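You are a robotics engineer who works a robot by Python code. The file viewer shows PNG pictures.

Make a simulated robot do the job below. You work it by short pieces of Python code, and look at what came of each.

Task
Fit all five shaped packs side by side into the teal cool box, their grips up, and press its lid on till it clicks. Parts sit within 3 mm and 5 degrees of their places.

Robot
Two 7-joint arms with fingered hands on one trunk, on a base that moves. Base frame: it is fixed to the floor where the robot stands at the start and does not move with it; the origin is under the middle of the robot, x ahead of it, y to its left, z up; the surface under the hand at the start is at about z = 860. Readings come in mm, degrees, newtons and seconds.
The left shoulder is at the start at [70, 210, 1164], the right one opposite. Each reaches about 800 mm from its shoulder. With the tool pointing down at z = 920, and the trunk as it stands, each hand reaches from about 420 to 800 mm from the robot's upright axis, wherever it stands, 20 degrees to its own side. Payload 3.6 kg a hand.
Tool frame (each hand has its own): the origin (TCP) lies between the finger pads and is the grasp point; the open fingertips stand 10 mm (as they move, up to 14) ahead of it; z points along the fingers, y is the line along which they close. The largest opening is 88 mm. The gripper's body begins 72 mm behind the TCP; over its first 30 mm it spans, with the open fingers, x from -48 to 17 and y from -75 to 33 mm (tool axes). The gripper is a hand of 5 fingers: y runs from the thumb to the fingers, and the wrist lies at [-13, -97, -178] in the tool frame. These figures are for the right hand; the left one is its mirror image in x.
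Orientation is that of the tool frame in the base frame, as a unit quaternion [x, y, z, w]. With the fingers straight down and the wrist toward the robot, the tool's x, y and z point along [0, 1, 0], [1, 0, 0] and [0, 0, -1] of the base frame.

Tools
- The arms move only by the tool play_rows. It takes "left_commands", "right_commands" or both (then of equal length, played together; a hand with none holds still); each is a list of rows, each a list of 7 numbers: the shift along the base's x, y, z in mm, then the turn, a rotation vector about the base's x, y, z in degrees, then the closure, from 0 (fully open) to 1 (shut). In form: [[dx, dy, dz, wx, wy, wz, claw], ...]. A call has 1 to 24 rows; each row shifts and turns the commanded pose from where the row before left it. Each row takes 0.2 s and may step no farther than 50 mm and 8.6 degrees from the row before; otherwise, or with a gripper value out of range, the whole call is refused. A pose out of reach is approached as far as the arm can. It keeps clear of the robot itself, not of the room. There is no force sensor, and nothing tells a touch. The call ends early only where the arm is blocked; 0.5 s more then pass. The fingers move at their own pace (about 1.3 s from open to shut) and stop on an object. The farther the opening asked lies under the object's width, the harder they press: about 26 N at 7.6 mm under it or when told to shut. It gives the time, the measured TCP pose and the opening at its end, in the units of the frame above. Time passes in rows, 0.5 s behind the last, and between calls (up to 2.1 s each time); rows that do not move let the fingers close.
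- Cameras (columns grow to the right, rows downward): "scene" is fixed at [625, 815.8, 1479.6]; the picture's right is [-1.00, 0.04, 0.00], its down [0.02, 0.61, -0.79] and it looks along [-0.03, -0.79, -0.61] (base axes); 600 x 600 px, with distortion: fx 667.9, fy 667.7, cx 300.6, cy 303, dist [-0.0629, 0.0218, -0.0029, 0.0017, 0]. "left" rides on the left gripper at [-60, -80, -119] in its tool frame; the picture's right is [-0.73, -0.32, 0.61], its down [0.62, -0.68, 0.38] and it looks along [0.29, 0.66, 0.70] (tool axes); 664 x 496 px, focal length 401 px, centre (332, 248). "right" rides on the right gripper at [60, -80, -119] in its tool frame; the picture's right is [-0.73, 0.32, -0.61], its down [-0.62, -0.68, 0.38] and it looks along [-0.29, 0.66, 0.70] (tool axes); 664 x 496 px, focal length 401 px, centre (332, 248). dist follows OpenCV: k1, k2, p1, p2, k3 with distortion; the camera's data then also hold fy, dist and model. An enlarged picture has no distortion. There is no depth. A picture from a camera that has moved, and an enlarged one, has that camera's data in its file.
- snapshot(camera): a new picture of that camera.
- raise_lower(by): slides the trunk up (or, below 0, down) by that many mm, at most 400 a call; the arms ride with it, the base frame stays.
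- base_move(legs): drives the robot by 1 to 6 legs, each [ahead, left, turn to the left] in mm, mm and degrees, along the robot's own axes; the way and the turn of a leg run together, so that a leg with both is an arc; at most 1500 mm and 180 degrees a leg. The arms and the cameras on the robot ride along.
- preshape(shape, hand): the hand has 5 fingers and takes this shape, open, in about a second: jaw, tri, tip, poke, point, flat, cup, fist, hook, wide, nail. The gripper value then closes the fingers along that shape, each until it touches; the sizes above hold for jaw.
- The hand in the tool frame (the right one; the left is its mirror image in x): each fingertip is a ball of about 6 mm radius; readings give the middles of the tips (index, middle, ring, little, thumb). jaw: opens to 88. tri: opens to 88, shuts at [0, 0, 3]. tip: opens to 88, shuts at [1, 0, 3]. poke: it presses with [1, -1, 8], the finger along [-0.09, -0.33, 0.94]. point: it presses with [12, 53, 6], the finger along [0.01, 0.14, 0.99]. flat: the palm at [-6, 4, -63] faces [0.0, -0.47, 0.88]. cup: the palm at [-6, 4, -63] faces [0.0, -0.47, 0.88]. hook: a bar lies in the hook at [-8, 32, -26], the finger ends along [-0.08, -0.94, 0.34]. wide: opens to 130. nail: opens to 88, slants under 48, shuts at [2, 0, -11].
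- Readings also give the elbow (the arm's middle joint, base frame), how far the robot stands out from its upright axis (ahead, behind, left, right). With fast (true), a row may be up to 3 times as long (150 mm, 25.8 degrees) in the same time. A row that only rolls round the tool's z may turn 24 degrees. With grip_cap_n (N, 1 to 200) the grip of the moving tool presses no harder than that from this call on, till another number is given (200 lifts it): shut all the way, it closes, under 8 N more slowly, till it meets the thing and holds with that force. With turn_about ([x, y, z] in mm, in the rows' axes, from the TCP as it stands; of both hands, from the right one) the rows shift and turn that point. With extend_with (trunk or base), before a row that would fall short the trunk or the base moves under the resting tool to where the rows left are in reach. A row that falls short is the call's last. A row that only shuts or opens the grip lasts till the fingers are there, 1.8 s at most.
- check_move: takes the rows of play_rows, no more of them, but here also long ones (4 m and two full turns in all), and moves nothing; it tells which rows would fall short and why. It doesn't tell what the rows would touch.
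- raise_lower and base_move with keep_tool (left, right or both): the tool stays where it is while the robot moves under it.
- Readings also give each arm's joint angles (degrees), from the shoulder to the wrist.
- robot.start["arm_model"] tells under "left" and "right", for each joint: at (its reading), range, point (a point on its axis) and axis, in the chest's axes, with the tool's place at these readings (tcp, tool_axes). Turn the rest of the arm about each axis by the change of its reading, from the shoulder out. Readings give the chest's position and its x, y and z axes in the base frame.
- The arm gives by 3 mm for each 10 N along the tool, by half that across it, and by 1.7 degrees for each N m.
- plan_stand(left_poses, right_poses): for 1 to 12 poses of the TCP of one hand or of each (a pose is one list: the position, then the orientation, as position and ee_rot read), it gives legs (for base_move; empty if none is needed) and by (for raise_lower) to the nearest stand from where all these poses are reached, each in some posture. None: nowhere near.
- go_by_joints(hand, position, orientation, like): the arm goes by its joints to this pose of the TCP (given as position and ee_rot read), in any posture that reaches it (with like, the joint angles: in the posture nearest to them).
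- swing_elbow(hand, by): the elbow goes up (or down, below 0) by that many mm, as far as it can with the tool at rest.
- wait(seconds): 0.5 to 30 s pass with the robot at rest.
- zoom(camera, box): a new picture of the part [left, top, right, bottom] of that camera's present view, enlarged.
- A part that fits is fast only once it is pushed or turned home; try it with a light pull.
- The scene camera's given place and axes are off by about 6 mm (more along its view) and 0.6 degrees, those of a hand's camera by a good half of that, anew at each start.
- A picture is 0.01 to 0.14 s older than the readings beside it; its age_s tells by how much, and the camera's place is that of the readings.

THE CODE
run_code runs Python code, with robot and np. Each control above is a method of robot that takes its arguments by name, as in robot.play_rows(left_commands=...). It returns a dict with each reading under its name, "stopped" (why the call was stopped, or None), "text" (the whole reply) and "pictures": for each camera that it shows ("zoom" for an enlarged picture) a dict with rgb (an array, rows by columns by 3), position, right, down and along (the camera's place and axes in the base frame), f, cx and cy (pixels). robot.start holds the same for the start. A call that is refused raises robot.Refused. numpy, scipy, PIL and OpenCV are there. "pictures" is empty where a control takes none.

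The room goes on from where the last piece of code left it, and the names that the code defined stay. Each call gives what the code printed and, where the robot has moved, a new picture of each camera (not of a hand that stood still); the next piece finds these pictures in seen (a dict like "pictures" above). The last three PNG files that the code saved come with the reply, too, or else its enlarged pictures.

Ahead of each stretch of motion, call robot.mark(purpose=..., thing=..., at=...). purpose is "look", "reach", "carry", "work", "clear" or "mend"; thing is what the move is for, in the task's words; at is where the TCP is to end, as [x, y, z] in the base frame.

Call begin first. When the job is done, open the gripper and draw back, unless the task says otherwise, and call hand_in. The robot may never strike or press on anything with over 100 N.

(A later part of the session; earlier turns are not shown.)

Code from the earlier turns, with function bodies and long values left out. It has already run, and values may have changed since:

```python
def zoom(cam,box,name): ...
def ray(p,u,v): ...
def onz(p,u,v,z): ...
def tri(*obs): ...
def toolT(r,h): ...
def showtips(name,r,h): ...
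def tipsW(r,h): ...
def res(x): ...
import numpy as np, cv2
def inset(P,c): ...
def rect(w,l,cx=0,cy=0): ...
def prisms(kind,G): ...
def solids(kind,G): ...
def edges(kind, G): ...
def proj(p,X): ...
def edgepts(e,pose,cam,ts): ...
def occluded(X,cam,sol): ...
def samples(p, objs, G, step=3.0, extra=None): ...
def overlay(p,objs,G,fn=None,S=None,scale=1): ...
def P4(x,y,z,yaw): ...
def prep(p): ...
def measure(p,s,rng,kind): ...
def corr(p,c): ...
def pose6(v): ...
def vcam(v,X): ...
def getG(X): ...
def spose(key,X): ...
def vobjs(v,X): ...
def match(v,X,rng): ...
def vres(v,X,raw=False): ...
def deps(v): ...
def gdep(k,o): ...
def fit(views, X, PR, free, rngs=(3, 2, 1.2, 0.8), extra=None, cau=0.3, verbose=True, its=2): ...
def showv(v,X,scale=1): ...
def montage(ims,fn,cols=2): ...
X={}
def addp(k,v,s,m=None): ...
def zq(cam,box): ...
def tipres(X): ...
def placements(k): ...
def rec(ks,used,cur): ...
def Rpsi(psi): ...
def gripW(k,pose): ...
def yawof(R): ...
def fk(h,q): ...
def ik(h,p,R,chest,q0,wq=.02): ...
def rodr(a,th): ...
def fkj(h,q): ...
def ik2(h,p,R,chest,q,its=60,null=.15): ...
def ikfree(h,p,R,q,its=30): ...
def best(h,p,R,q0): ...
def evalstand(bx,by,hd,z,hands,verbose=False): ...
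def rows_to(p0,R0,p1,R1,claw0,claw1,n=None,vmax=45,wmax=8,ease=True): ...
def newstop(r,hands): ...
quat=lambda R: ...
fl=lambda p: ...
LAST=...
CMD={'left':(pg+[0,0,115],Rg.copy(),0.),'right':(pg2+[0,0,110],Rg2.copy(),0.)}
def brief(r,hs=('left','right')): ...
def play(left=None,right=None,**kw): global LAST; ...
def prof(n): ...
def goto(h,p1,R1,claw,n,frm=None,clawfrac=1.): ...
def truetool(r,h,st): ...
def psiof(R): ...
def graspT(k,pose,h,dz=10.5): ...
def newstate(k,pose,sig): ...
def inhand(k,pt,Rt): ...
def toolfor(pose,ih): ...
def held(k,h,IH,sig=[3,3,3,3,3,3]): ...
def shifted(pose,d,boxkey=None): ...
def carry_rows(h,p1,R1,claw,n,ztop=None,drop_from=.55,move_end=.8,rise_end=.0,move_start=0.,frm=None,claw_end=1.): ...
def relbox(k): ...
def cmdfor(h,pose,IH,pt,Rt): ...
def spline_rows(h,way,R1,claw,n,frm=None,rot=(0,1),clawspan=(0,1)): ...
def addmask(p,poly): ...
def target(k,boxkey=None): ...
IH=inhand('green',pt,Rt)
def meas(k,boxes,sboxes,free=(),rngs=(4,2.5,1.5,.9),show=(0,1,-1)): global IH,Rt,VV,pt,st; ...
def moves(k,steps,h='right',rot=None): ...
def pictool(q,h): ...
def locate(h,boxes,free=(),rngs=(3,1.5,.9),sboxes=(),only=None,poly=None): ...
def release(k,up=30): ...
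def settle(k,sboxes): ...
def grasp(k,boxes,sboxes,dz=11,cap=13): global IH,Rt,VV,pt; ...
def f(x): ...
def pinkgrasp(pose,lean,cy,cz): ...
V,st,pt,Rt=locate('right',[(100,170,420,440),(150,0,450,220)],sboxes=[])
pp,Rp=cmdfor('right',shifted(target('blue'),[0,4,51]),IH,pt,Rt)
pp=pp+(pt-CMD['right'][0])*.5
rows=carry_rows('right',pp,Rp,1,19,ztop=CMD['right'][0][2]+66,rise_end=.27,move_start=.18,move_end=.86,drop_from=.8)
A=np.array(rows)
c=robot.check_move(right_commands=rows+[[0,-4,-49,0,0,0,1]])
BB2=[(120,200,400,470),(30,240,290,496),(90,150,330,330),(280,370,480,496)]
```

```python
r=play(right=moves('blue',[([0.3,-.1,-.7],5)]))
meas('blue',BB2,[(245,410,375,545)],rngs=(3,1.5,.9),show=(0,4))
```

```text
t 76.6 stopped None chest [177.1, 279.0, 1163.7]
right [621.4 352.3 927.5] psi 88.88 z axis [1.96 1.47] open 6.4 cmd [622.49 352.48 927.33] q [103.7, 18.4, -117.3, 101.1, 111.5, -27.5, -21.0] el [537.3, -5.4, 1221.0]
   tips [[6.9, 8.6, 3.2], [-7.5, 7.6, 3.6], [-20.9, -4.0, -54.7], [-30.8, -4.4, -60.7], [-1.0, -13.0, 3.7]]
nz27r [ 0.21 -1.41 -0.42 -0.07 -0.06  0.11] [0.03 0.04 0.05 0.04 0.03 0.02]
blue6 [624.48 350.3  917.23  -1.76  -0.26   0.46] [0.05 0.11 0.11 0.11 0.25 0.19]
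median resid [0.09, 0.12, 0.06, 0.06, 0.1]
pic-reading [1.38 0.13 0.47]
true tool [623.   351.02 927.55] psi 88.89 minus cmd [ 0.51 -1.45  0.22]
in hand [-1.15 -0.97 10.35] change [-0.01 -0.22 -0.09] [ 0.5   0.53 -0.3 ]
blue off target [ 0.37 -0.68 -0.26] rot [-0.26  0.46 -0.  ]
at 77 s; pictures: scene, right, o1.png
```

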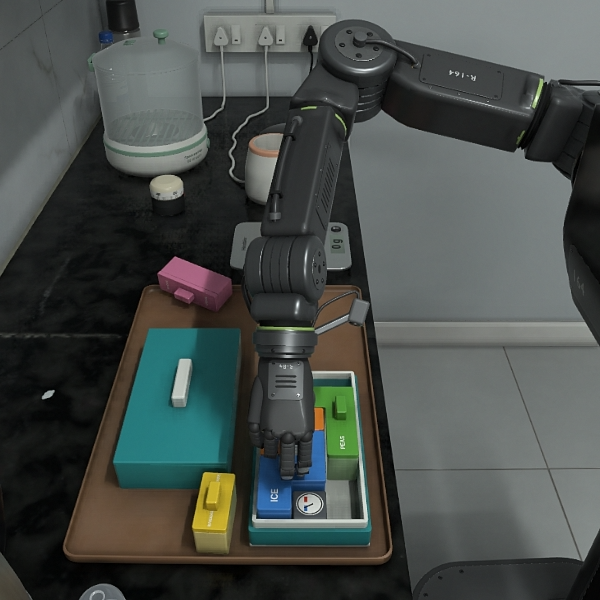

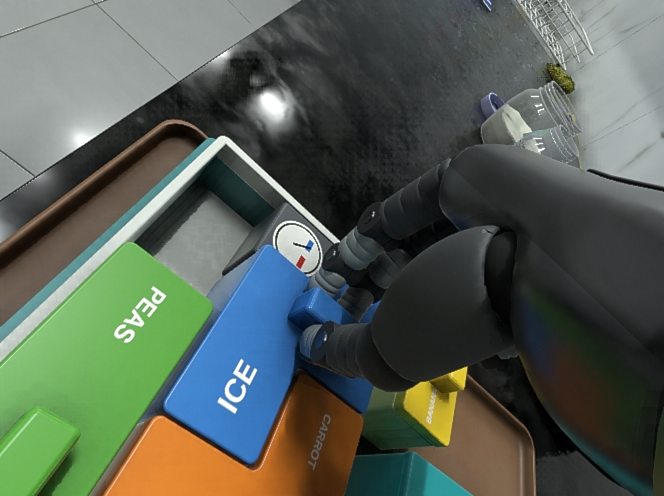

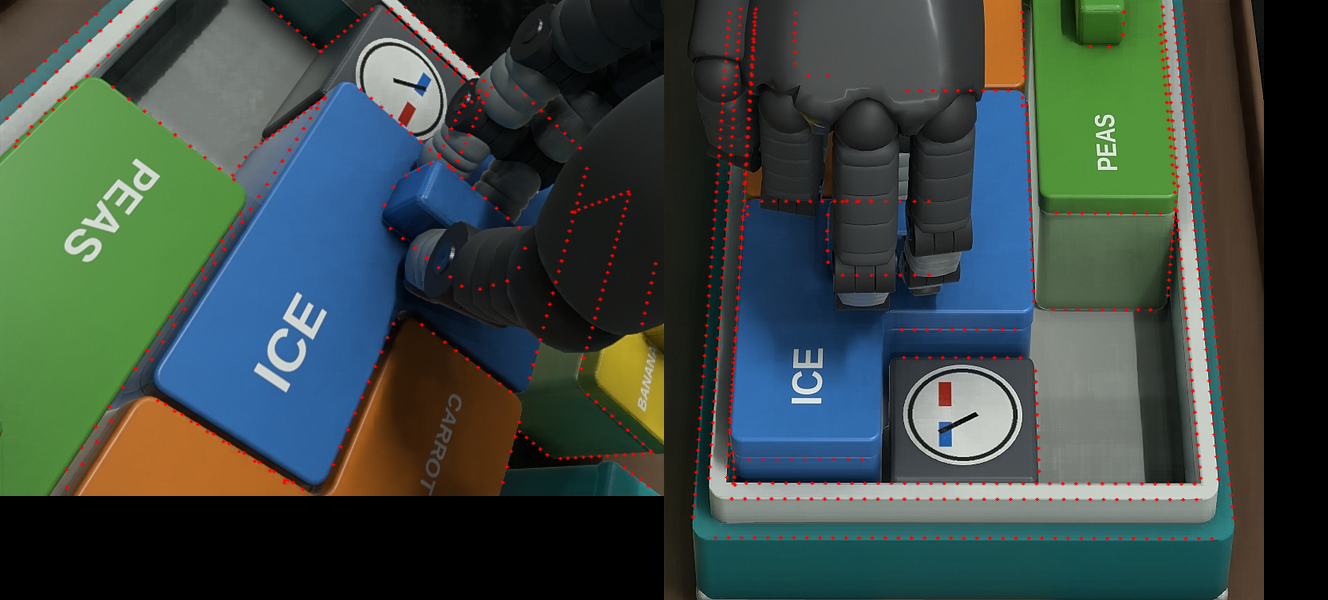

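```python
pg,Rg=graspT('yellow',spose('yellow0',X),'right',dz=10)
p0,R0,_=CMD['right'];frm=(p0+[0,0,30],R0,.65)
rows=carry_rows('right',pg+[0,0,24],Rg,.65,16,ztop=960,rise_end=.2,move_end=.97,drop_from=.7,frm=frm)
A=np.array(rows);print(np.linalg.norm(A[:,:3],axis=1).max(),np.linalg.norm(A[:,3:6],axis=1).max())
pp,Rp=graspT('yellow',target('yellow'),'right',dz=10)
c=robot.check_move(right_commands=[[0,0,30,0,0,0,.65]]+rows+[[0,0,-24,0,0,0,1],[0,0,80,0,0,0,1],[*(pp-pg)[:2],0,0,0,3.3,1],[0,0,-72,0,0,0,1]]);print(c['text'])
if 'every row is in reach' in c['text']:
    release('blue ice pack')
    robot.mark(purpose='reach',thing='yellow banana pack',at=fl(pg))
    r=play(right=rows)
    Vs=settle('blue',[(245,410,375,545)])
    YB=[(120,200,400,430),(230,0,480,200),(0,300,260,496)]
    V,st,pt,Rt=locate('right',YB,sboxes=[])
    montage([showv(v,X) for v in [V[0],Vs[0]]],'o1.png')
```

```text
7.703843456772777 8.18312142206391
every row is in reach
right fingertips at the last pose, as now bent (base frame): [[579.0, 377.0, 924.0], [578.0, 362.0, 923.0], [566.0, 349.0, 982.0], [566.0, 339.0, 987.0], [559.0, 370.0, 924.0]]
t 78.9 stopped None chest [177.0, 279.1, 1163.9]
right [622.5 351.  956.5] psi 88.88 z axis [1.96 1.47] open 32.4 cmd [622.49 352.48 957.33] q [106.3, 19.3, -115.1, 101.7, 114.2, -30.5, -21.4] el [535.2, -9.4, 1234.3]
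   tips [[6.9, 21.3, 2.7], [-7.7, 20.4, 2.9], [-21.1, -6.2, -46.7], [-29.6, -7.0, -51.7], [-0.1, -23.1, 1.9]]
t 82.7 stopped None chest [176.2, 279.2, 1160.2]
right [705.1 383.8 942.7] psi -4.62 z axis [-0.08 -0.08] open 32.3 cmd [705.62 383.53 943.58] q [102.0, -2.4, -110.9, 85.6, 65.5, -73.0, 100.7] el [544.1, 108.3, 1215.7]
   tips [[6.9, 21.3, 2.7], [-7.7, 20.4, 2.9], [-21.1, -6.2, -46.7], [-29.6, -7.0, -51.7], [-0.1, -23.1, 1.9]]
blue off target [ 0.1  -0.98  0.  ] rot [ 0.   0.  -0.3]
nz28r [-1.49 -0.46 -0.15 -0.1   0.08 -0.03] [0.08 0.11 0.2  0.1  0.09 0.07]
median resid [0.08, None, 0.07]
pic-reading [ 1.85 -0.46  0.07]
true tool [705.46 382.88 942.62] psi -4.92 minus cmd [-0.16 -0.64 -0.95]
at 83 s; pictures: scene, right, o1.png
```

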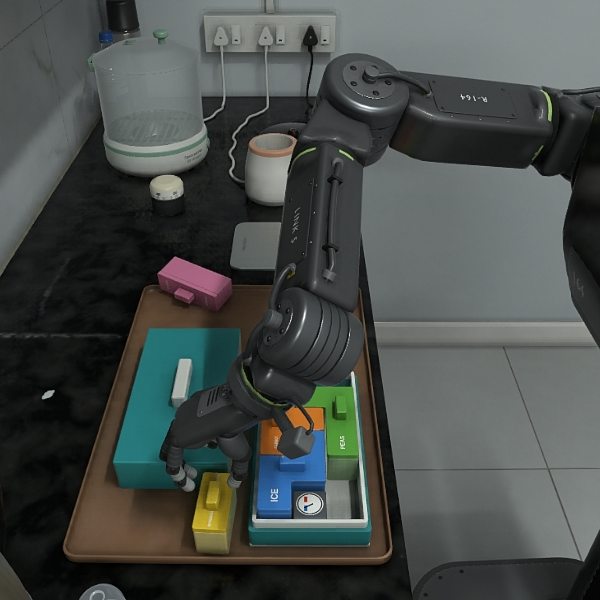

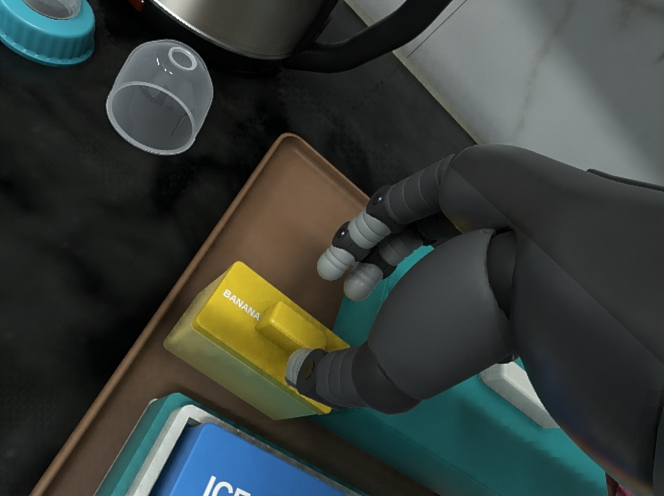

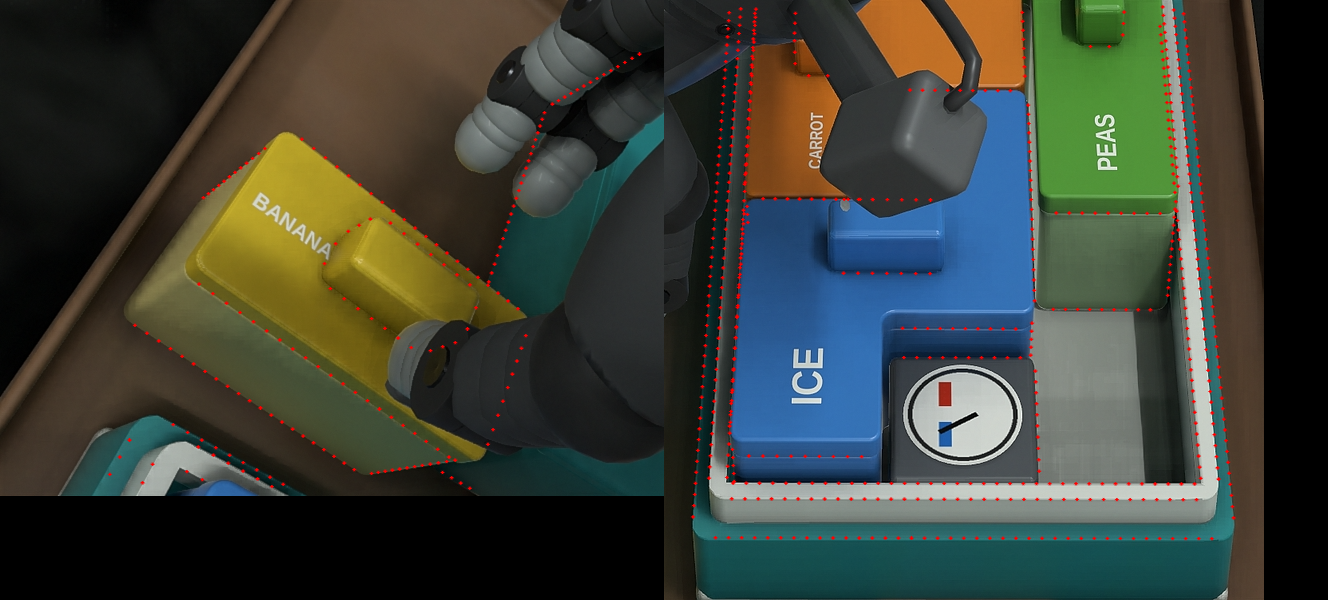

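```python
YB=[(120,200,400,430),(0,300,260,496),(330,340,600,496)]
grasp('yellow',YB,[(160,450,270,560)],dz=9.3,cap=9)
if 5.5<LAST['right_opening']<12:
    robot.mark(purpose='carry',thing='yellow banana pack',at=fl(toolfor(target('yellow'),IH)[0]))
    r=play(right=goto('right',CMD['right'][0]+[0,0,14],CMD['right'][1],1,3))
    meas('yellow',YB,[(160,450,270,560)],rngs=(3,1.5,.9),show=(0,-1))
```

```text
t 85.3 stopped None chest [176.2, 278.8, 1163.4]
right [705.4 383.4 919. ] psi -5.27 z axis [-0.15  0.33] open 15.5 cmd [706.47 384.11 919.83] q [95.2, -1.6, -108.1, 84.7, 58.7, -75.5, 100.8] el [550.0, 103.7, 1182.4]
   tips [[7.4, 10.5, 2.8], [-6.1, 14.6, 2.5], [-20.3, -6.0, -49.2], [-30.1, -7.2, -53.3], [-0.1, -10.2, 2.6]]
nz29r [-1.27  0.33 -0.98 -0.14 -0.2   0.  ] [0.12 0.17 0.42 0.11 0.1  0.06]
yellow1 [705.85 383.49 909.51  86.19  -0.14   0.46] [0.07 0.23 0.31 0.15 0.22 0.19]
median resid [0.09, 0.17, 0.11, 0.07]
pic-reading [ 1.06 -0.7   0.25]
true tool [705.19 383.03 918.26] psi -5.23 minus cmd [-1.28 -1.07 -1.56]
was [705.62 383.53 909.58] 84.93786391182677
in hand [0.49 0.6  8.76]
at 85 s; pictures: scene, right, o1.png
```

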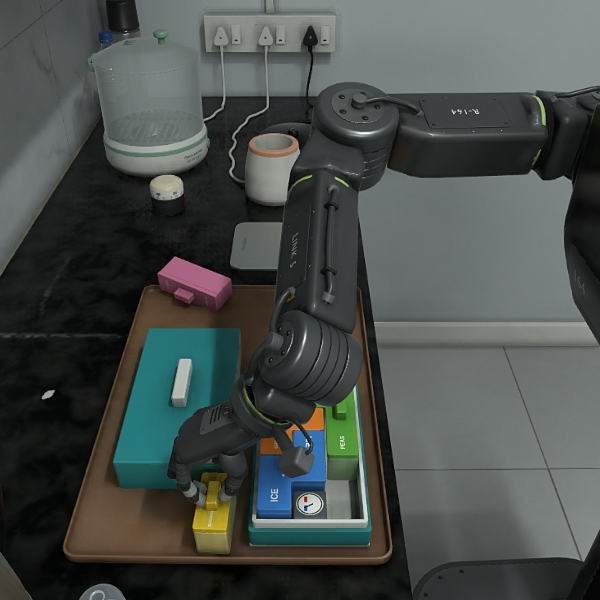

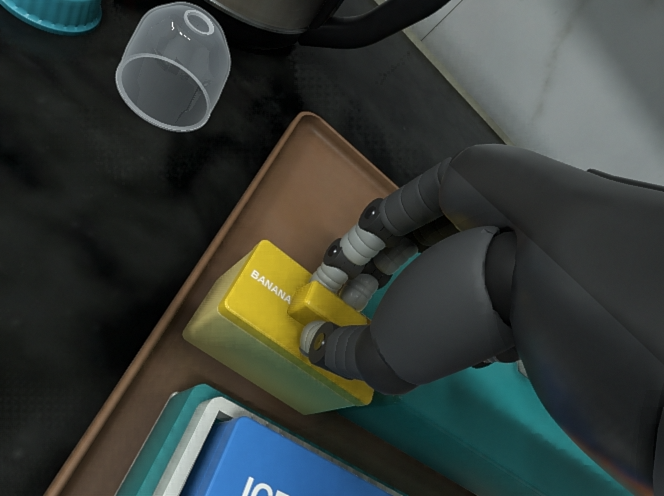

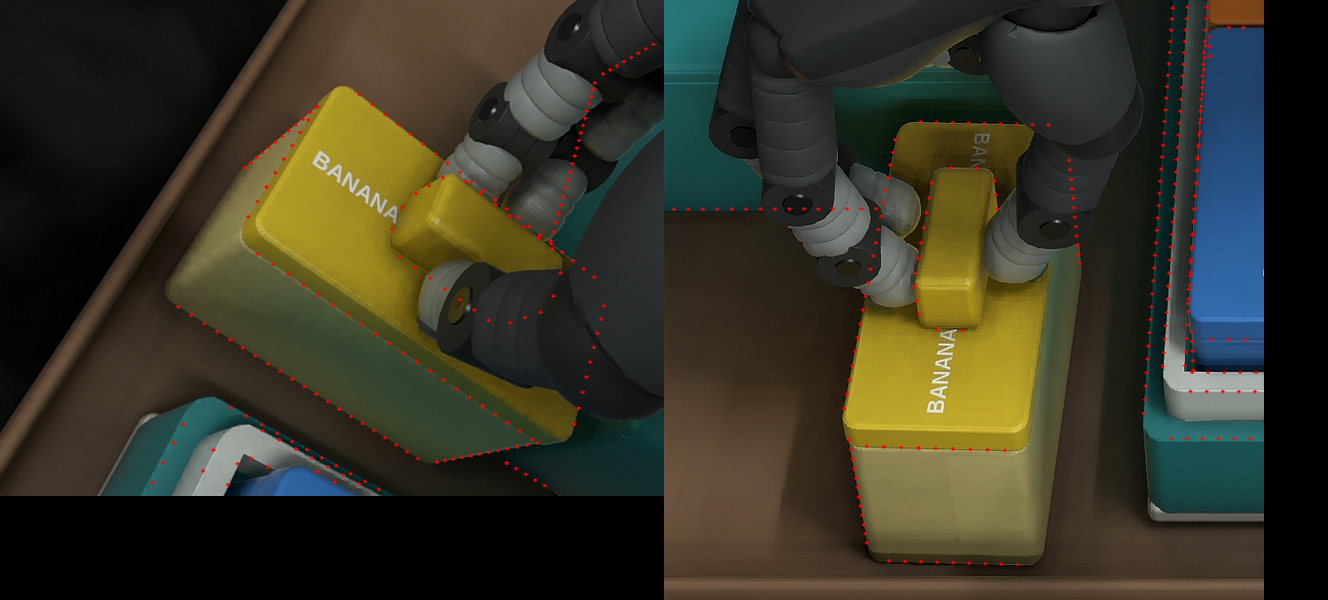

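```python
robot.mark(purpose='reach',thing='yellow banana pack',at=fl(pt+[0,0,1.5]))
r=play(right=[[0,0,1.5,0,0,0,1],[0,0,0,0,0,0,1],[0,0,0,0,0,0,1]],grip_cap_n=10)
meas('yellow',YB,[(160,450,270,560)],rngs=(3,1.5,.9),show=(0,-1))
```

```text
t 86.1 stopped None chest [176.7, 278.9, 1163.3]
right [705.5 383.4 919.5] psi -5.27 z axis [-0.15  0.33] open 12.3 cmd [706.47 384.11 921.33] q [95.3, -1.5, -108.0, 84.8, 58.8, -75.6, 100.7] el [550.9, 101.4, 1181.0]
   tips [[7.4, 8.8, 3.0], [-6.8, 12.1, 2.3], [-19.5, -4.5, -54.4], [-30.4, -6.2, -57.8], [-0.3, -10.0, 0.9]]
nz30r [-1.12  0.16 -1.27 -0.11 -0.15  0.01] [0.12 0.16 0.41 0.11 0.09 0.06]
yellow2 [706.58 383.21 910.44  92.98  -0.5    2.41] [0.07 0.21 0.28 0.17 0.19 0.19]
median resid [0.07, 0.11, 0.12, 0.07]
pic-reading [ 1.11 -0.43  1.4 ]
true tool [705.49 383.12 919.63] psi -5.24 minus cmd [-0.98 -0.99 -1.7 ]
in hand [0.16 1.07 9.19] change [-0.33  0.47  0.44] [ 1.96 -0.38 -6.8 ]
yellow off target [135.44  16.72  -7.05] rot [-0.4   2.43  4.74]
at 86 s; pictures: scene, right, o1.png
```

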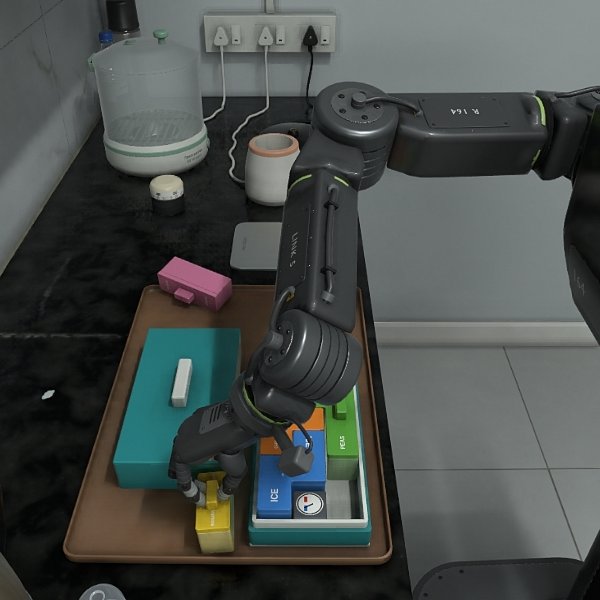

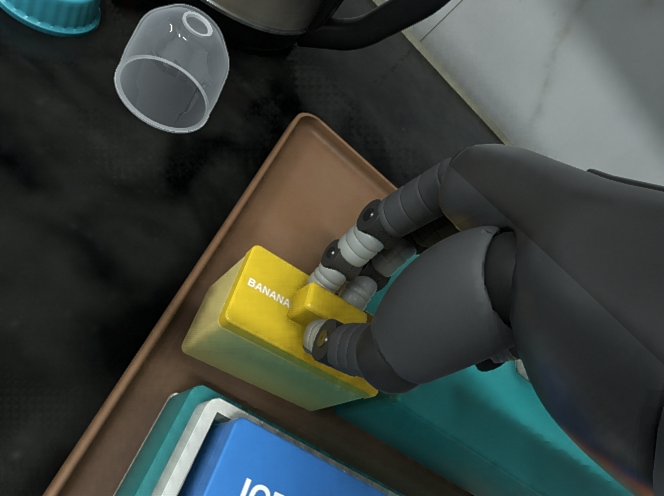

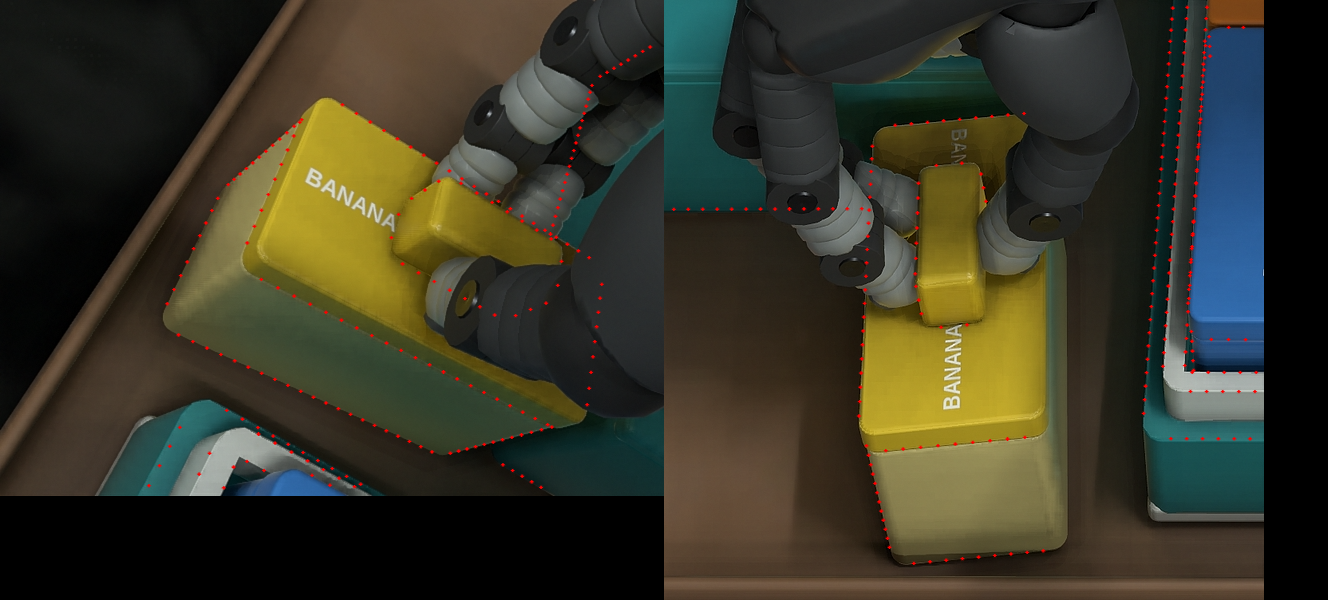

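```python
robot.mark(purpose='carry',thing='yellow banana pack',at=fl(toolfor(target('yellow'),IH)[0]))
r=play(right=goto('right',CMD['right'][0]+[0,0,14],CMD['right'][1],1,4))
meas('yellow',YB,[(160,450,270,560)],rngs=(5,3,1.5,.9),show=(0,-1))
```

```text
t 87.3 stopped None chest [176.7, 278.9, 1163.4]
right [705.6 384.6 934.2] psi -5.27 z axis [-0.15  0.33] open 12.1 cmd [706.47 384.11 935.33] q [96.5, -1.2, -106.7, 85.3, 59.9, -76.6, 99.8] el [552.3, 100.5, 1190.8]
   tips [[7.2, 9.3, 3.0], [-8.8, 12.1, 1.0], [-21.0, -4.1, -55.0], [-31.0, -4.6, -58.8], [-0.4, -10.3, 2.8]]
nz31r [-2.63  2.73  3.24  0.1  -0.08 -0.16] [0.11 0.16 0.4  0.11 0.1  0.06]
yellow3 [705.35 387.38 929.14  91.13   0.18   3.25] [0.07 0.23 0.29 0.16 0.21 0.19]
median resid [0.33, 0.21, 0.17, 0.07]
pic-reading [1.6  0.13 0.64]
true tool [704.57 387.46 938.08] psi -5.51 minus cmd [-1.9   3.35  2.76]
in hand [-0.08  0.79  8.95] change [-0.24 -0.28 -0.25] [0.79 0.16 1.6 ]
yellow off target [134.09  20.85  11.65] rot [0.26 3.25 2.88]
at 87 s; pictures: scene, right, o1.png
```

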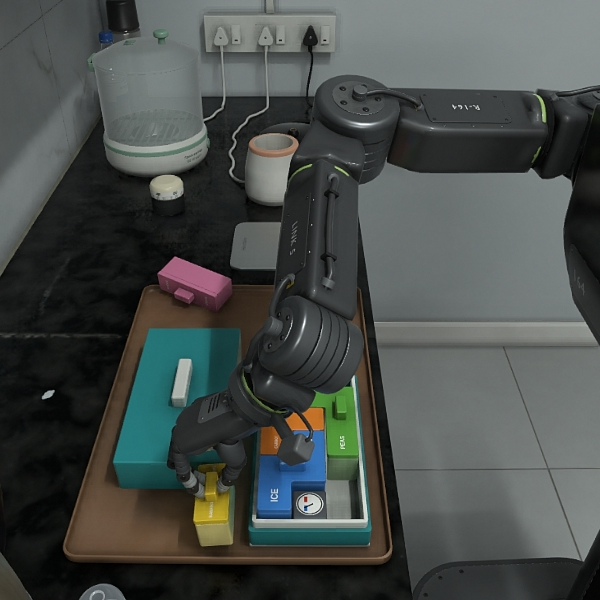

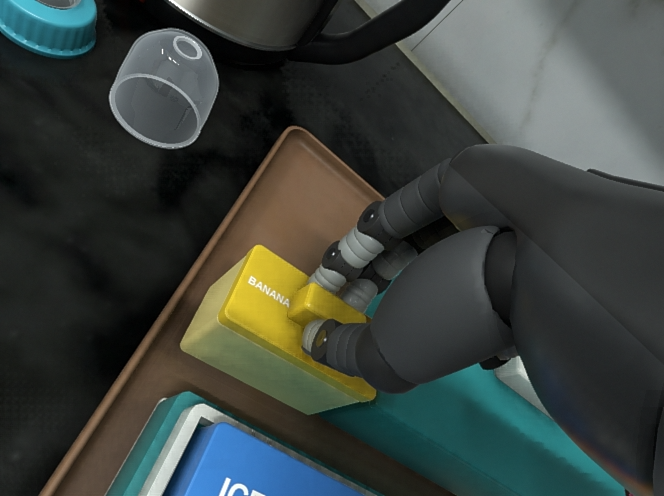

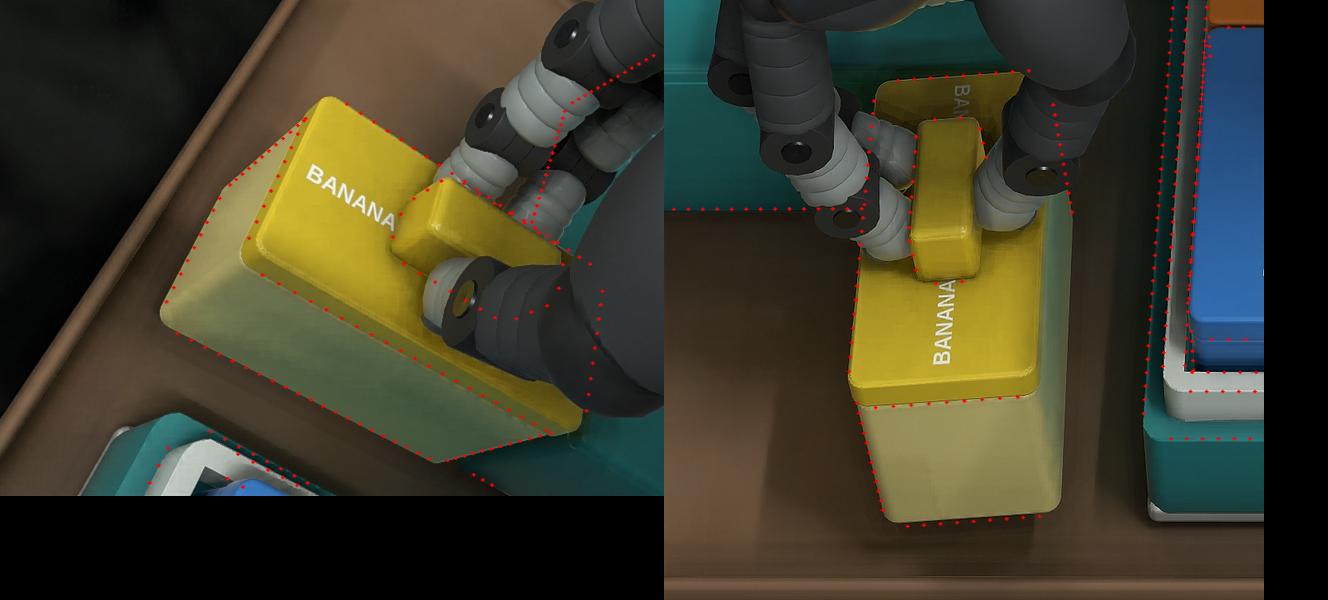

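```python
pt,Rt=CMD['right'][0]+[-.5,-.7,-.7],toolT(LAST,'right')[1]
pp,Rp=cmdfor('right',shifted(target('yellow'),[-2,2.5,51]),IH,pt,Rt);print(pp,psiof(Rp))
rows=carry_rows('right',pp,Rp,1,15,ztop=CMD['right'][0][2]+64,rise_end=.34,move_start=.24,move_end=.84,drop_from=.76)
A=np.array(rows);print((CMD['right'][0]+np.cumsum(A[:,:3],0)).round().tolist())
c=robot.check_move(right_commands=rows+[[2,-2,-51,0,0,0,1]]);print(c['text'])
if 'every row is in reach' in c['text']:
    r=play(right=rows)
    YB2=[(120,200,400,440),(30,200,290,420),(200,370,480,496)]
    meas('yellow',YB2,[(275,425,385,545)],rngs=(3,2,1.2,.8),show=(0,1,2,3))
```

```text
[567.99 374.07 978.08] -8.340618977821066
[[706.0, 384.0, 944.0], [706.0, 384.0, 958.0], [706.0, 384.0, 975.0], [704.0, 384.0, 990.0], [694.0, 383.0, 999.0], [678.0, 382.0, 999.0], [660.0, 381.0, 999.0], [639.0, 379.0, 999.0], [619.0, 378.0, 999.0], [600.0, 376.0, 999.0], [583.0, 375.0, 999.0], [572.0, 374.0, 997.0], [568.0, 374.0, 990.0], [568.0, 374.0, 983.0], [568.0, 374.0, 978.0]]
every row is in reach
right fingertips at the last pose, as now bent (base frame): [[580.0, 377.0, 924.0], [581.0, 362.0, 925.0], [559.0, 351.0, 981.0], [557.0, 342.0, 985.0], [560.0, 373.0, 924.0]]
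t 90.8 stopped None chest [175.9, 279.7, 1164.6]
right [567.5 373.6 977.8] psi -8.29 z axis [3.5  0.15] open 12.1 cmd [567.99 374.07 978.08] q [118.3, -6.3, -111.7, 114.3, 73.1, -80.8, 131.5] el [517.1, 126.5, 1298.8]
   tips [[7.2, 9.3, 3.0], [-8.7, 11.3, 1.7], [-21.0, -4.1, -55.0], [-31.0, -4.6, -58.8], [-0.4, -10.3, 2.8]]
nz32r [-0.17 -0.81 -1.08  0.09 -0.15 -0.05] [0.08 0.08 0.12 0.03 0.06 0.03]
yellow4 [568.21 373.28 968.07  87.56   0.14  -0.71] [0.05 0.15 0.18 0.16 0.23 0.18]
median resid [0.17, 0.18, 0.11, 0.14]
pic-reading [0.1  0.01 0.29]
true tool [567.43 372.8  977.02] psi -8.37 minus cmd [-0.56 -1.27 -1.06]
in hand [0.47 0.15 8.98] change [ 0.55 -0.64  0.03] [-0.39  0.12  0.73]
yellow off target [-2.56  2.56 50.58] rot [ 0.14 -0.71 -0.69]
at 91 s; pictures: scene, right, o1.png
```

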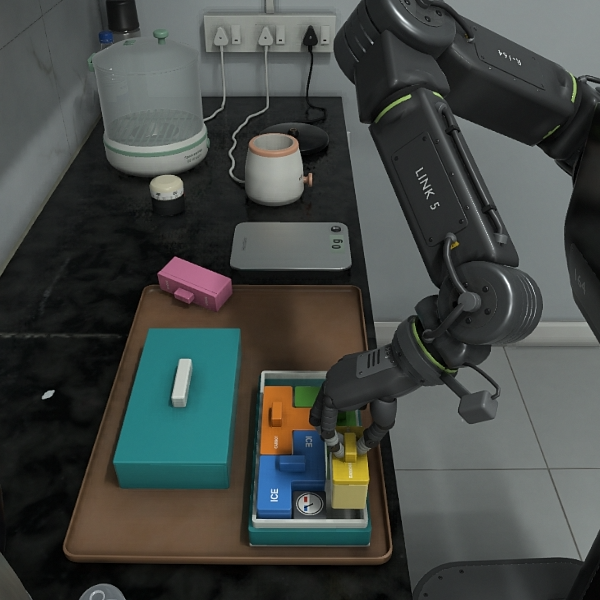

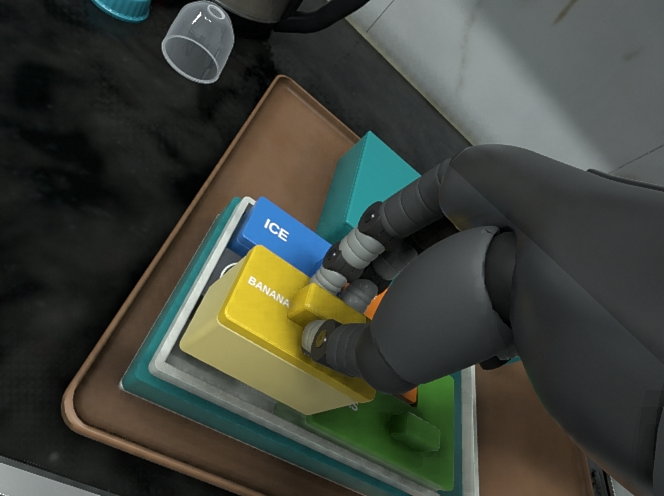

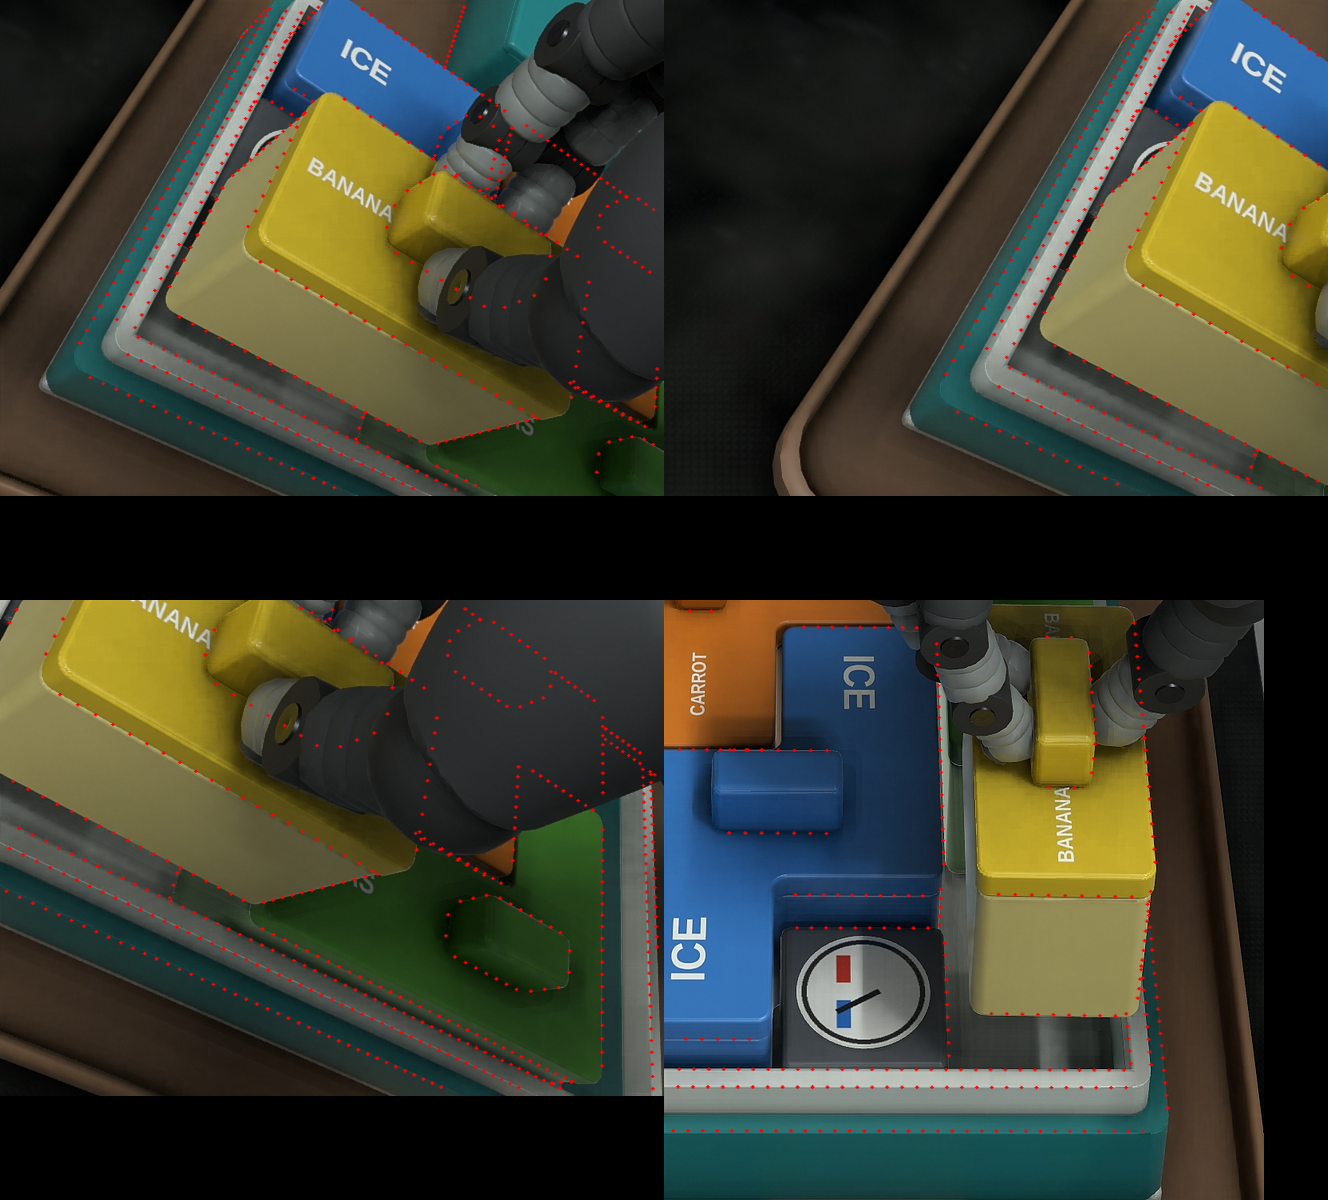

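```python
r=play(right=moves('yellow',[([-1.2,1.8,47],2),([-.6,1.0,34.5],3)]))
meas('yellow',YB2,[(275,425,385,545)],rngs=(2.5,1.5,.8),show=(0,3))
```

```text
t 92.3 stopped None chest [175.9, 279.7, 1164.6]
right [571.3 372.  961.5] psi -7.88 z axis [2.84 0.05] open 10.9 cmd [570.01 372.47 962.  ] q [115.6, -6.3, -113.2, 114.0, 70.5, -80.4, 131.6] el [522.2, 126.3, 1284.4]
   tips [[7.2, 9.3, 3.0], [-8.7, 11.3, 1.7], [-21.0, -4.1, -55.0], [-31.0, -4.6, -58.8], [-0.3, -11.7, 0.9]]
nz33r [-1.41 -1.04 -0.51 -0.12  0.01 -0.24] [0.07 0.07 0.12 0.05 0.07 0.03]
yellow5 [570.82 372.59 952.09  87.36  -0.02  -1.66] [0.05 0.12 0.13 0.15 0.17 0.16]
median resid [0.1, 0.11, 0.12, 0.1]
pic-reading [0.22 1.18 0.2 ]
true tool [570.11 372.14 961.19] psi -7.98 minus cmd [ 0.09 -0.32 -0.81]
in hand [0.48 0.2  9.12] change [0.   0.05 0.14] [-1.68  0.25  0.57]
yellow off target [ 0.08  1.95 34.61] rot [-0.01 -1.66 -0.89]
at 92 s; pictures: scene, right, o1.png
```

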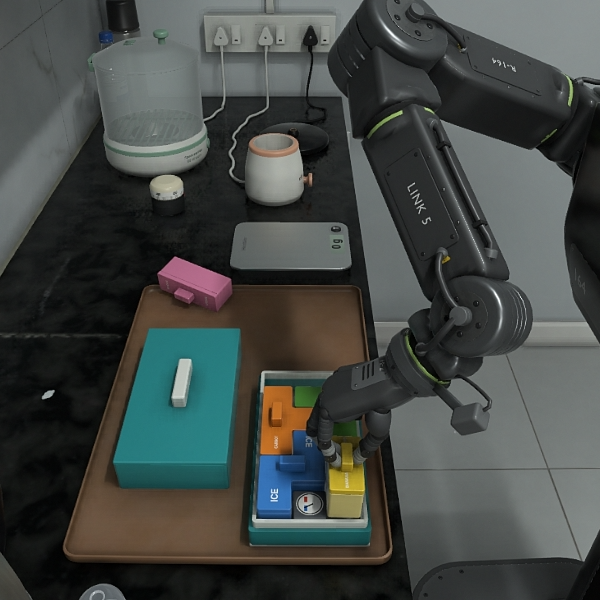

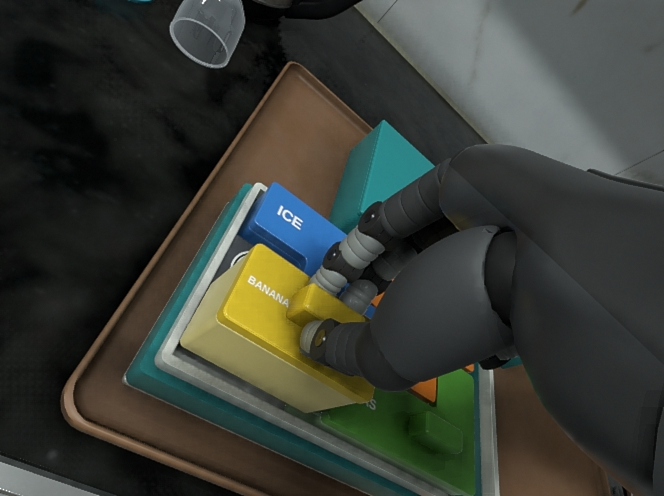

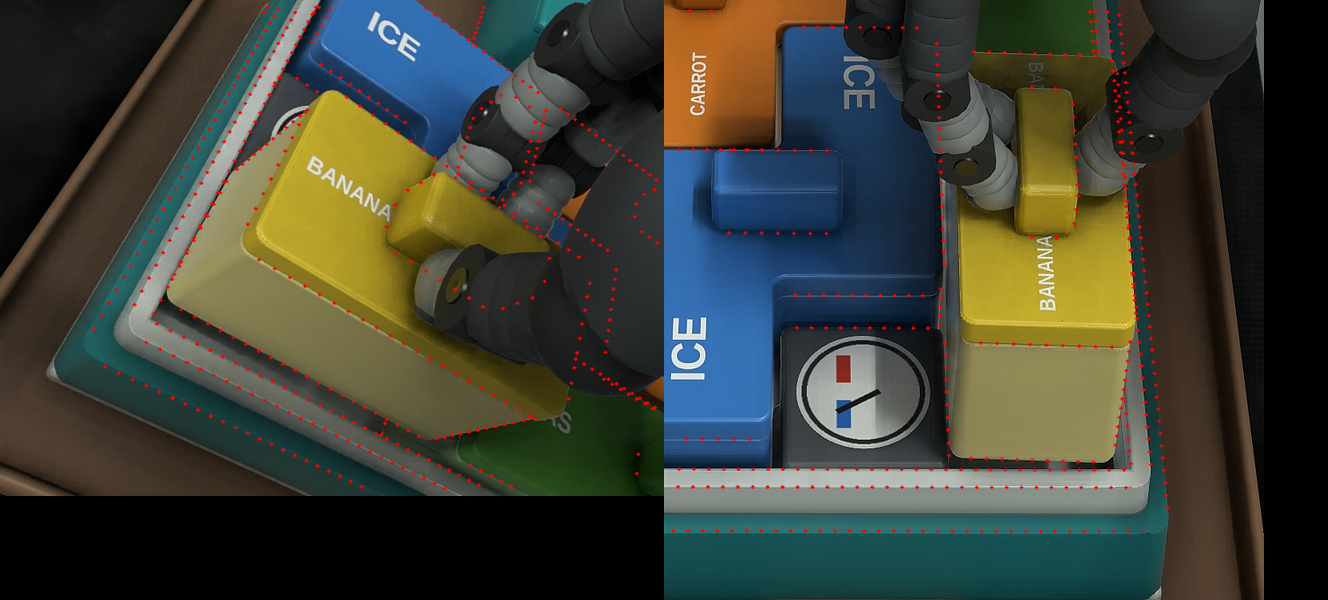

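```python
r=play(right=moves('yellow',[([0,-.4,34],2),([0,-.4,24],3)]))
meas('yellow',YB2,[(275,425,385,545)],rngs=(2.5,1.5,.8),show=(0,3))
```

```text
t 93.7 stopped None chest [176.1, 279.6, 1165.0]
right [570.3 369.7 950.2] psi -6.90 z axis [1.31 0.25] open 10.9 cmd [570.13 370.11 951.41] q [112.4, -4.8, -113.0, 114.1, 68.6, -80.9, 129.9] el [529.0, 120.0, 1272.1]
   tips [[7.2, 9.3, 3.0], [-8.7, 11.3, 1.7], [-21.0, -4.1, -55.0], [-31.0, -4.6, -58.8], [-0.3, -11.7, 0.9]]
nz34r [-1.12 -1.2  -0.    0.01 -0.01 -0.13] [0.06 0.07 0.13 0.07 0.07 0.04]
yellow6 [570.23 369.11 941.06  88.01   0.72  -0.19] [0.05 0.12 0.13 0.17 0.19 0.22]
median resid [0.07, 0.08, 0.12, 0.11]
pic-reading [0.41 0.04 0.34]
true tool [569.6  368.54 950.54] psi -6.95 minus cmd [-0.54 -1.56 -0.88]
in hand [0.58 0.34 9.49] change [0.1  0.14 0.37] [0.02 0.57 0.4 ]
yellow off target [-0.41 -1.54 23.57] rot [ 0.72 -0.19 -0.24]
at 94 s; pictures: scene, right, o1.png
```

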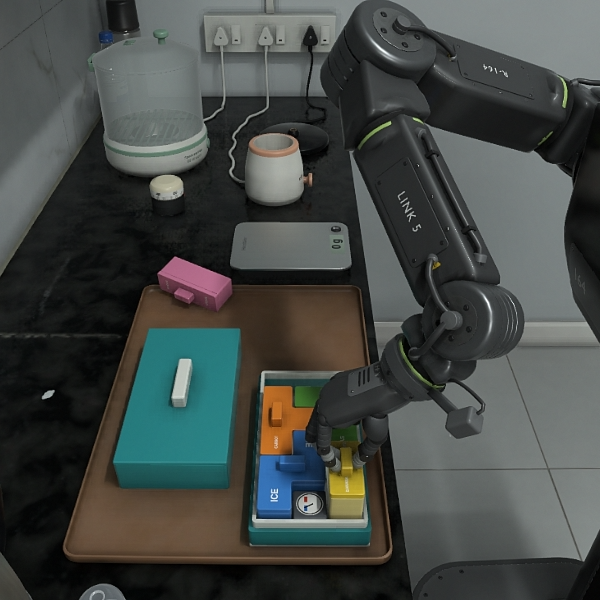

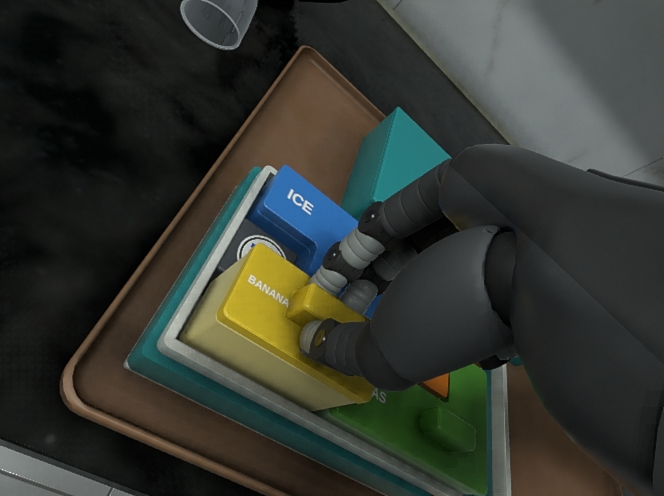

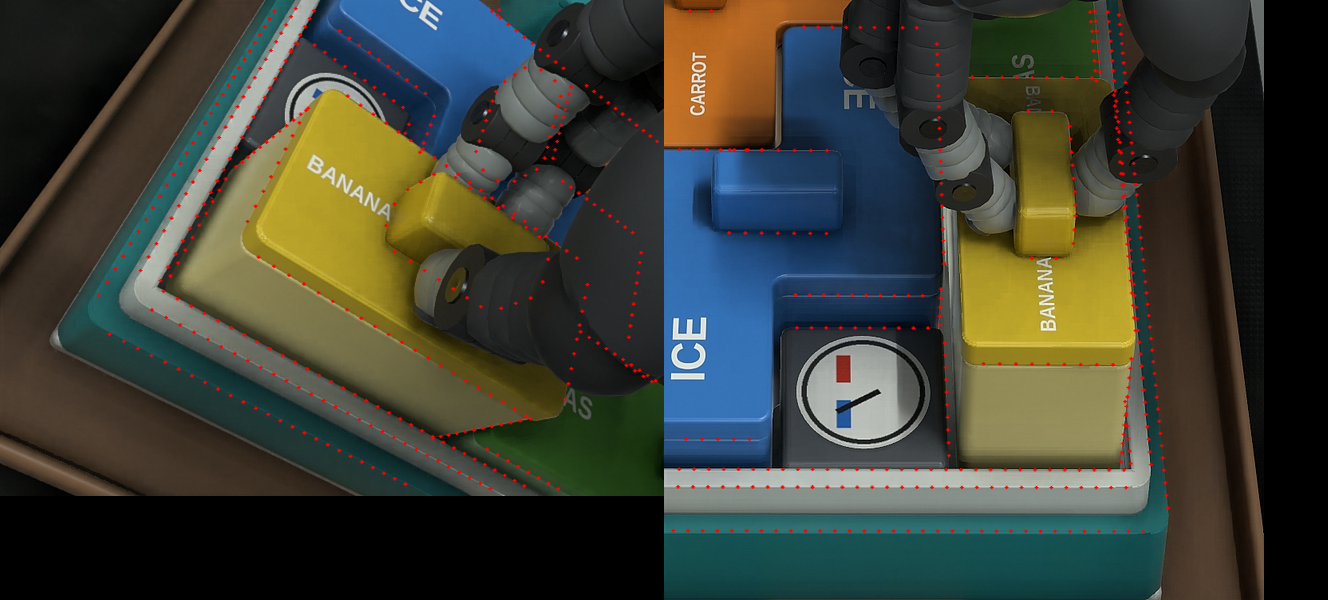

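```python
r=play(right=moves('yellow',[([0,0,19],2),([0,0,-.6],4)]))
meas('yellow',YB2,[(275,425,385,545)],rngs=(2.5,1.5,.8),show=(0,3))
```

```text
t 95.3 stopped None chest [176.0, 279.6, 1165.0]
right [569.  371.3 927.9] psi -6.32 z axis [ 0.78 -0.53] open 10.9 cmd [570.63 371.75 927.25] q [109.5, -6.4, -115.2, 112.5, 66.3, -80.3, 130.3] el [529.7, 128.4, 1255.4]
   tips [[7.2, 9.3, 3.0], [-8.7, 11.3, 1.7], [-21.0, -4.1, -55.0], [-31.0, -4.6, -58.8], [-0.3, -11.7, 0.9]]
nz35r [-1.49  0.17  0.13 -0.04 -0.11 -0.05] [0.08 0.08 0.21 0.09 0.1  0.05]
yellow7 [570.04 371.14 917.71  88.65  -0.28  -0.17] [0.07 0.15 0.15 0.24 0.21 0.37]
median resid [0.22, 0.36, 0.12, 0.1]
pic-reading [ 1.77 -1.04 -0.8 ]
true tool [569.28 370.43 927.23] psi -6.54 minus cmd [-1.35 -1.32 -0.02]
in hand [0.88 0.52 9.53] change [0.3  0.18 0.04] [-0.48 -0.12 -0.26]
yellow off target [-0.66  0.48  0.22] rot [-0.28 -0.17  0.4 ]
at 95 s; pictures: scene, right, o1.png
```

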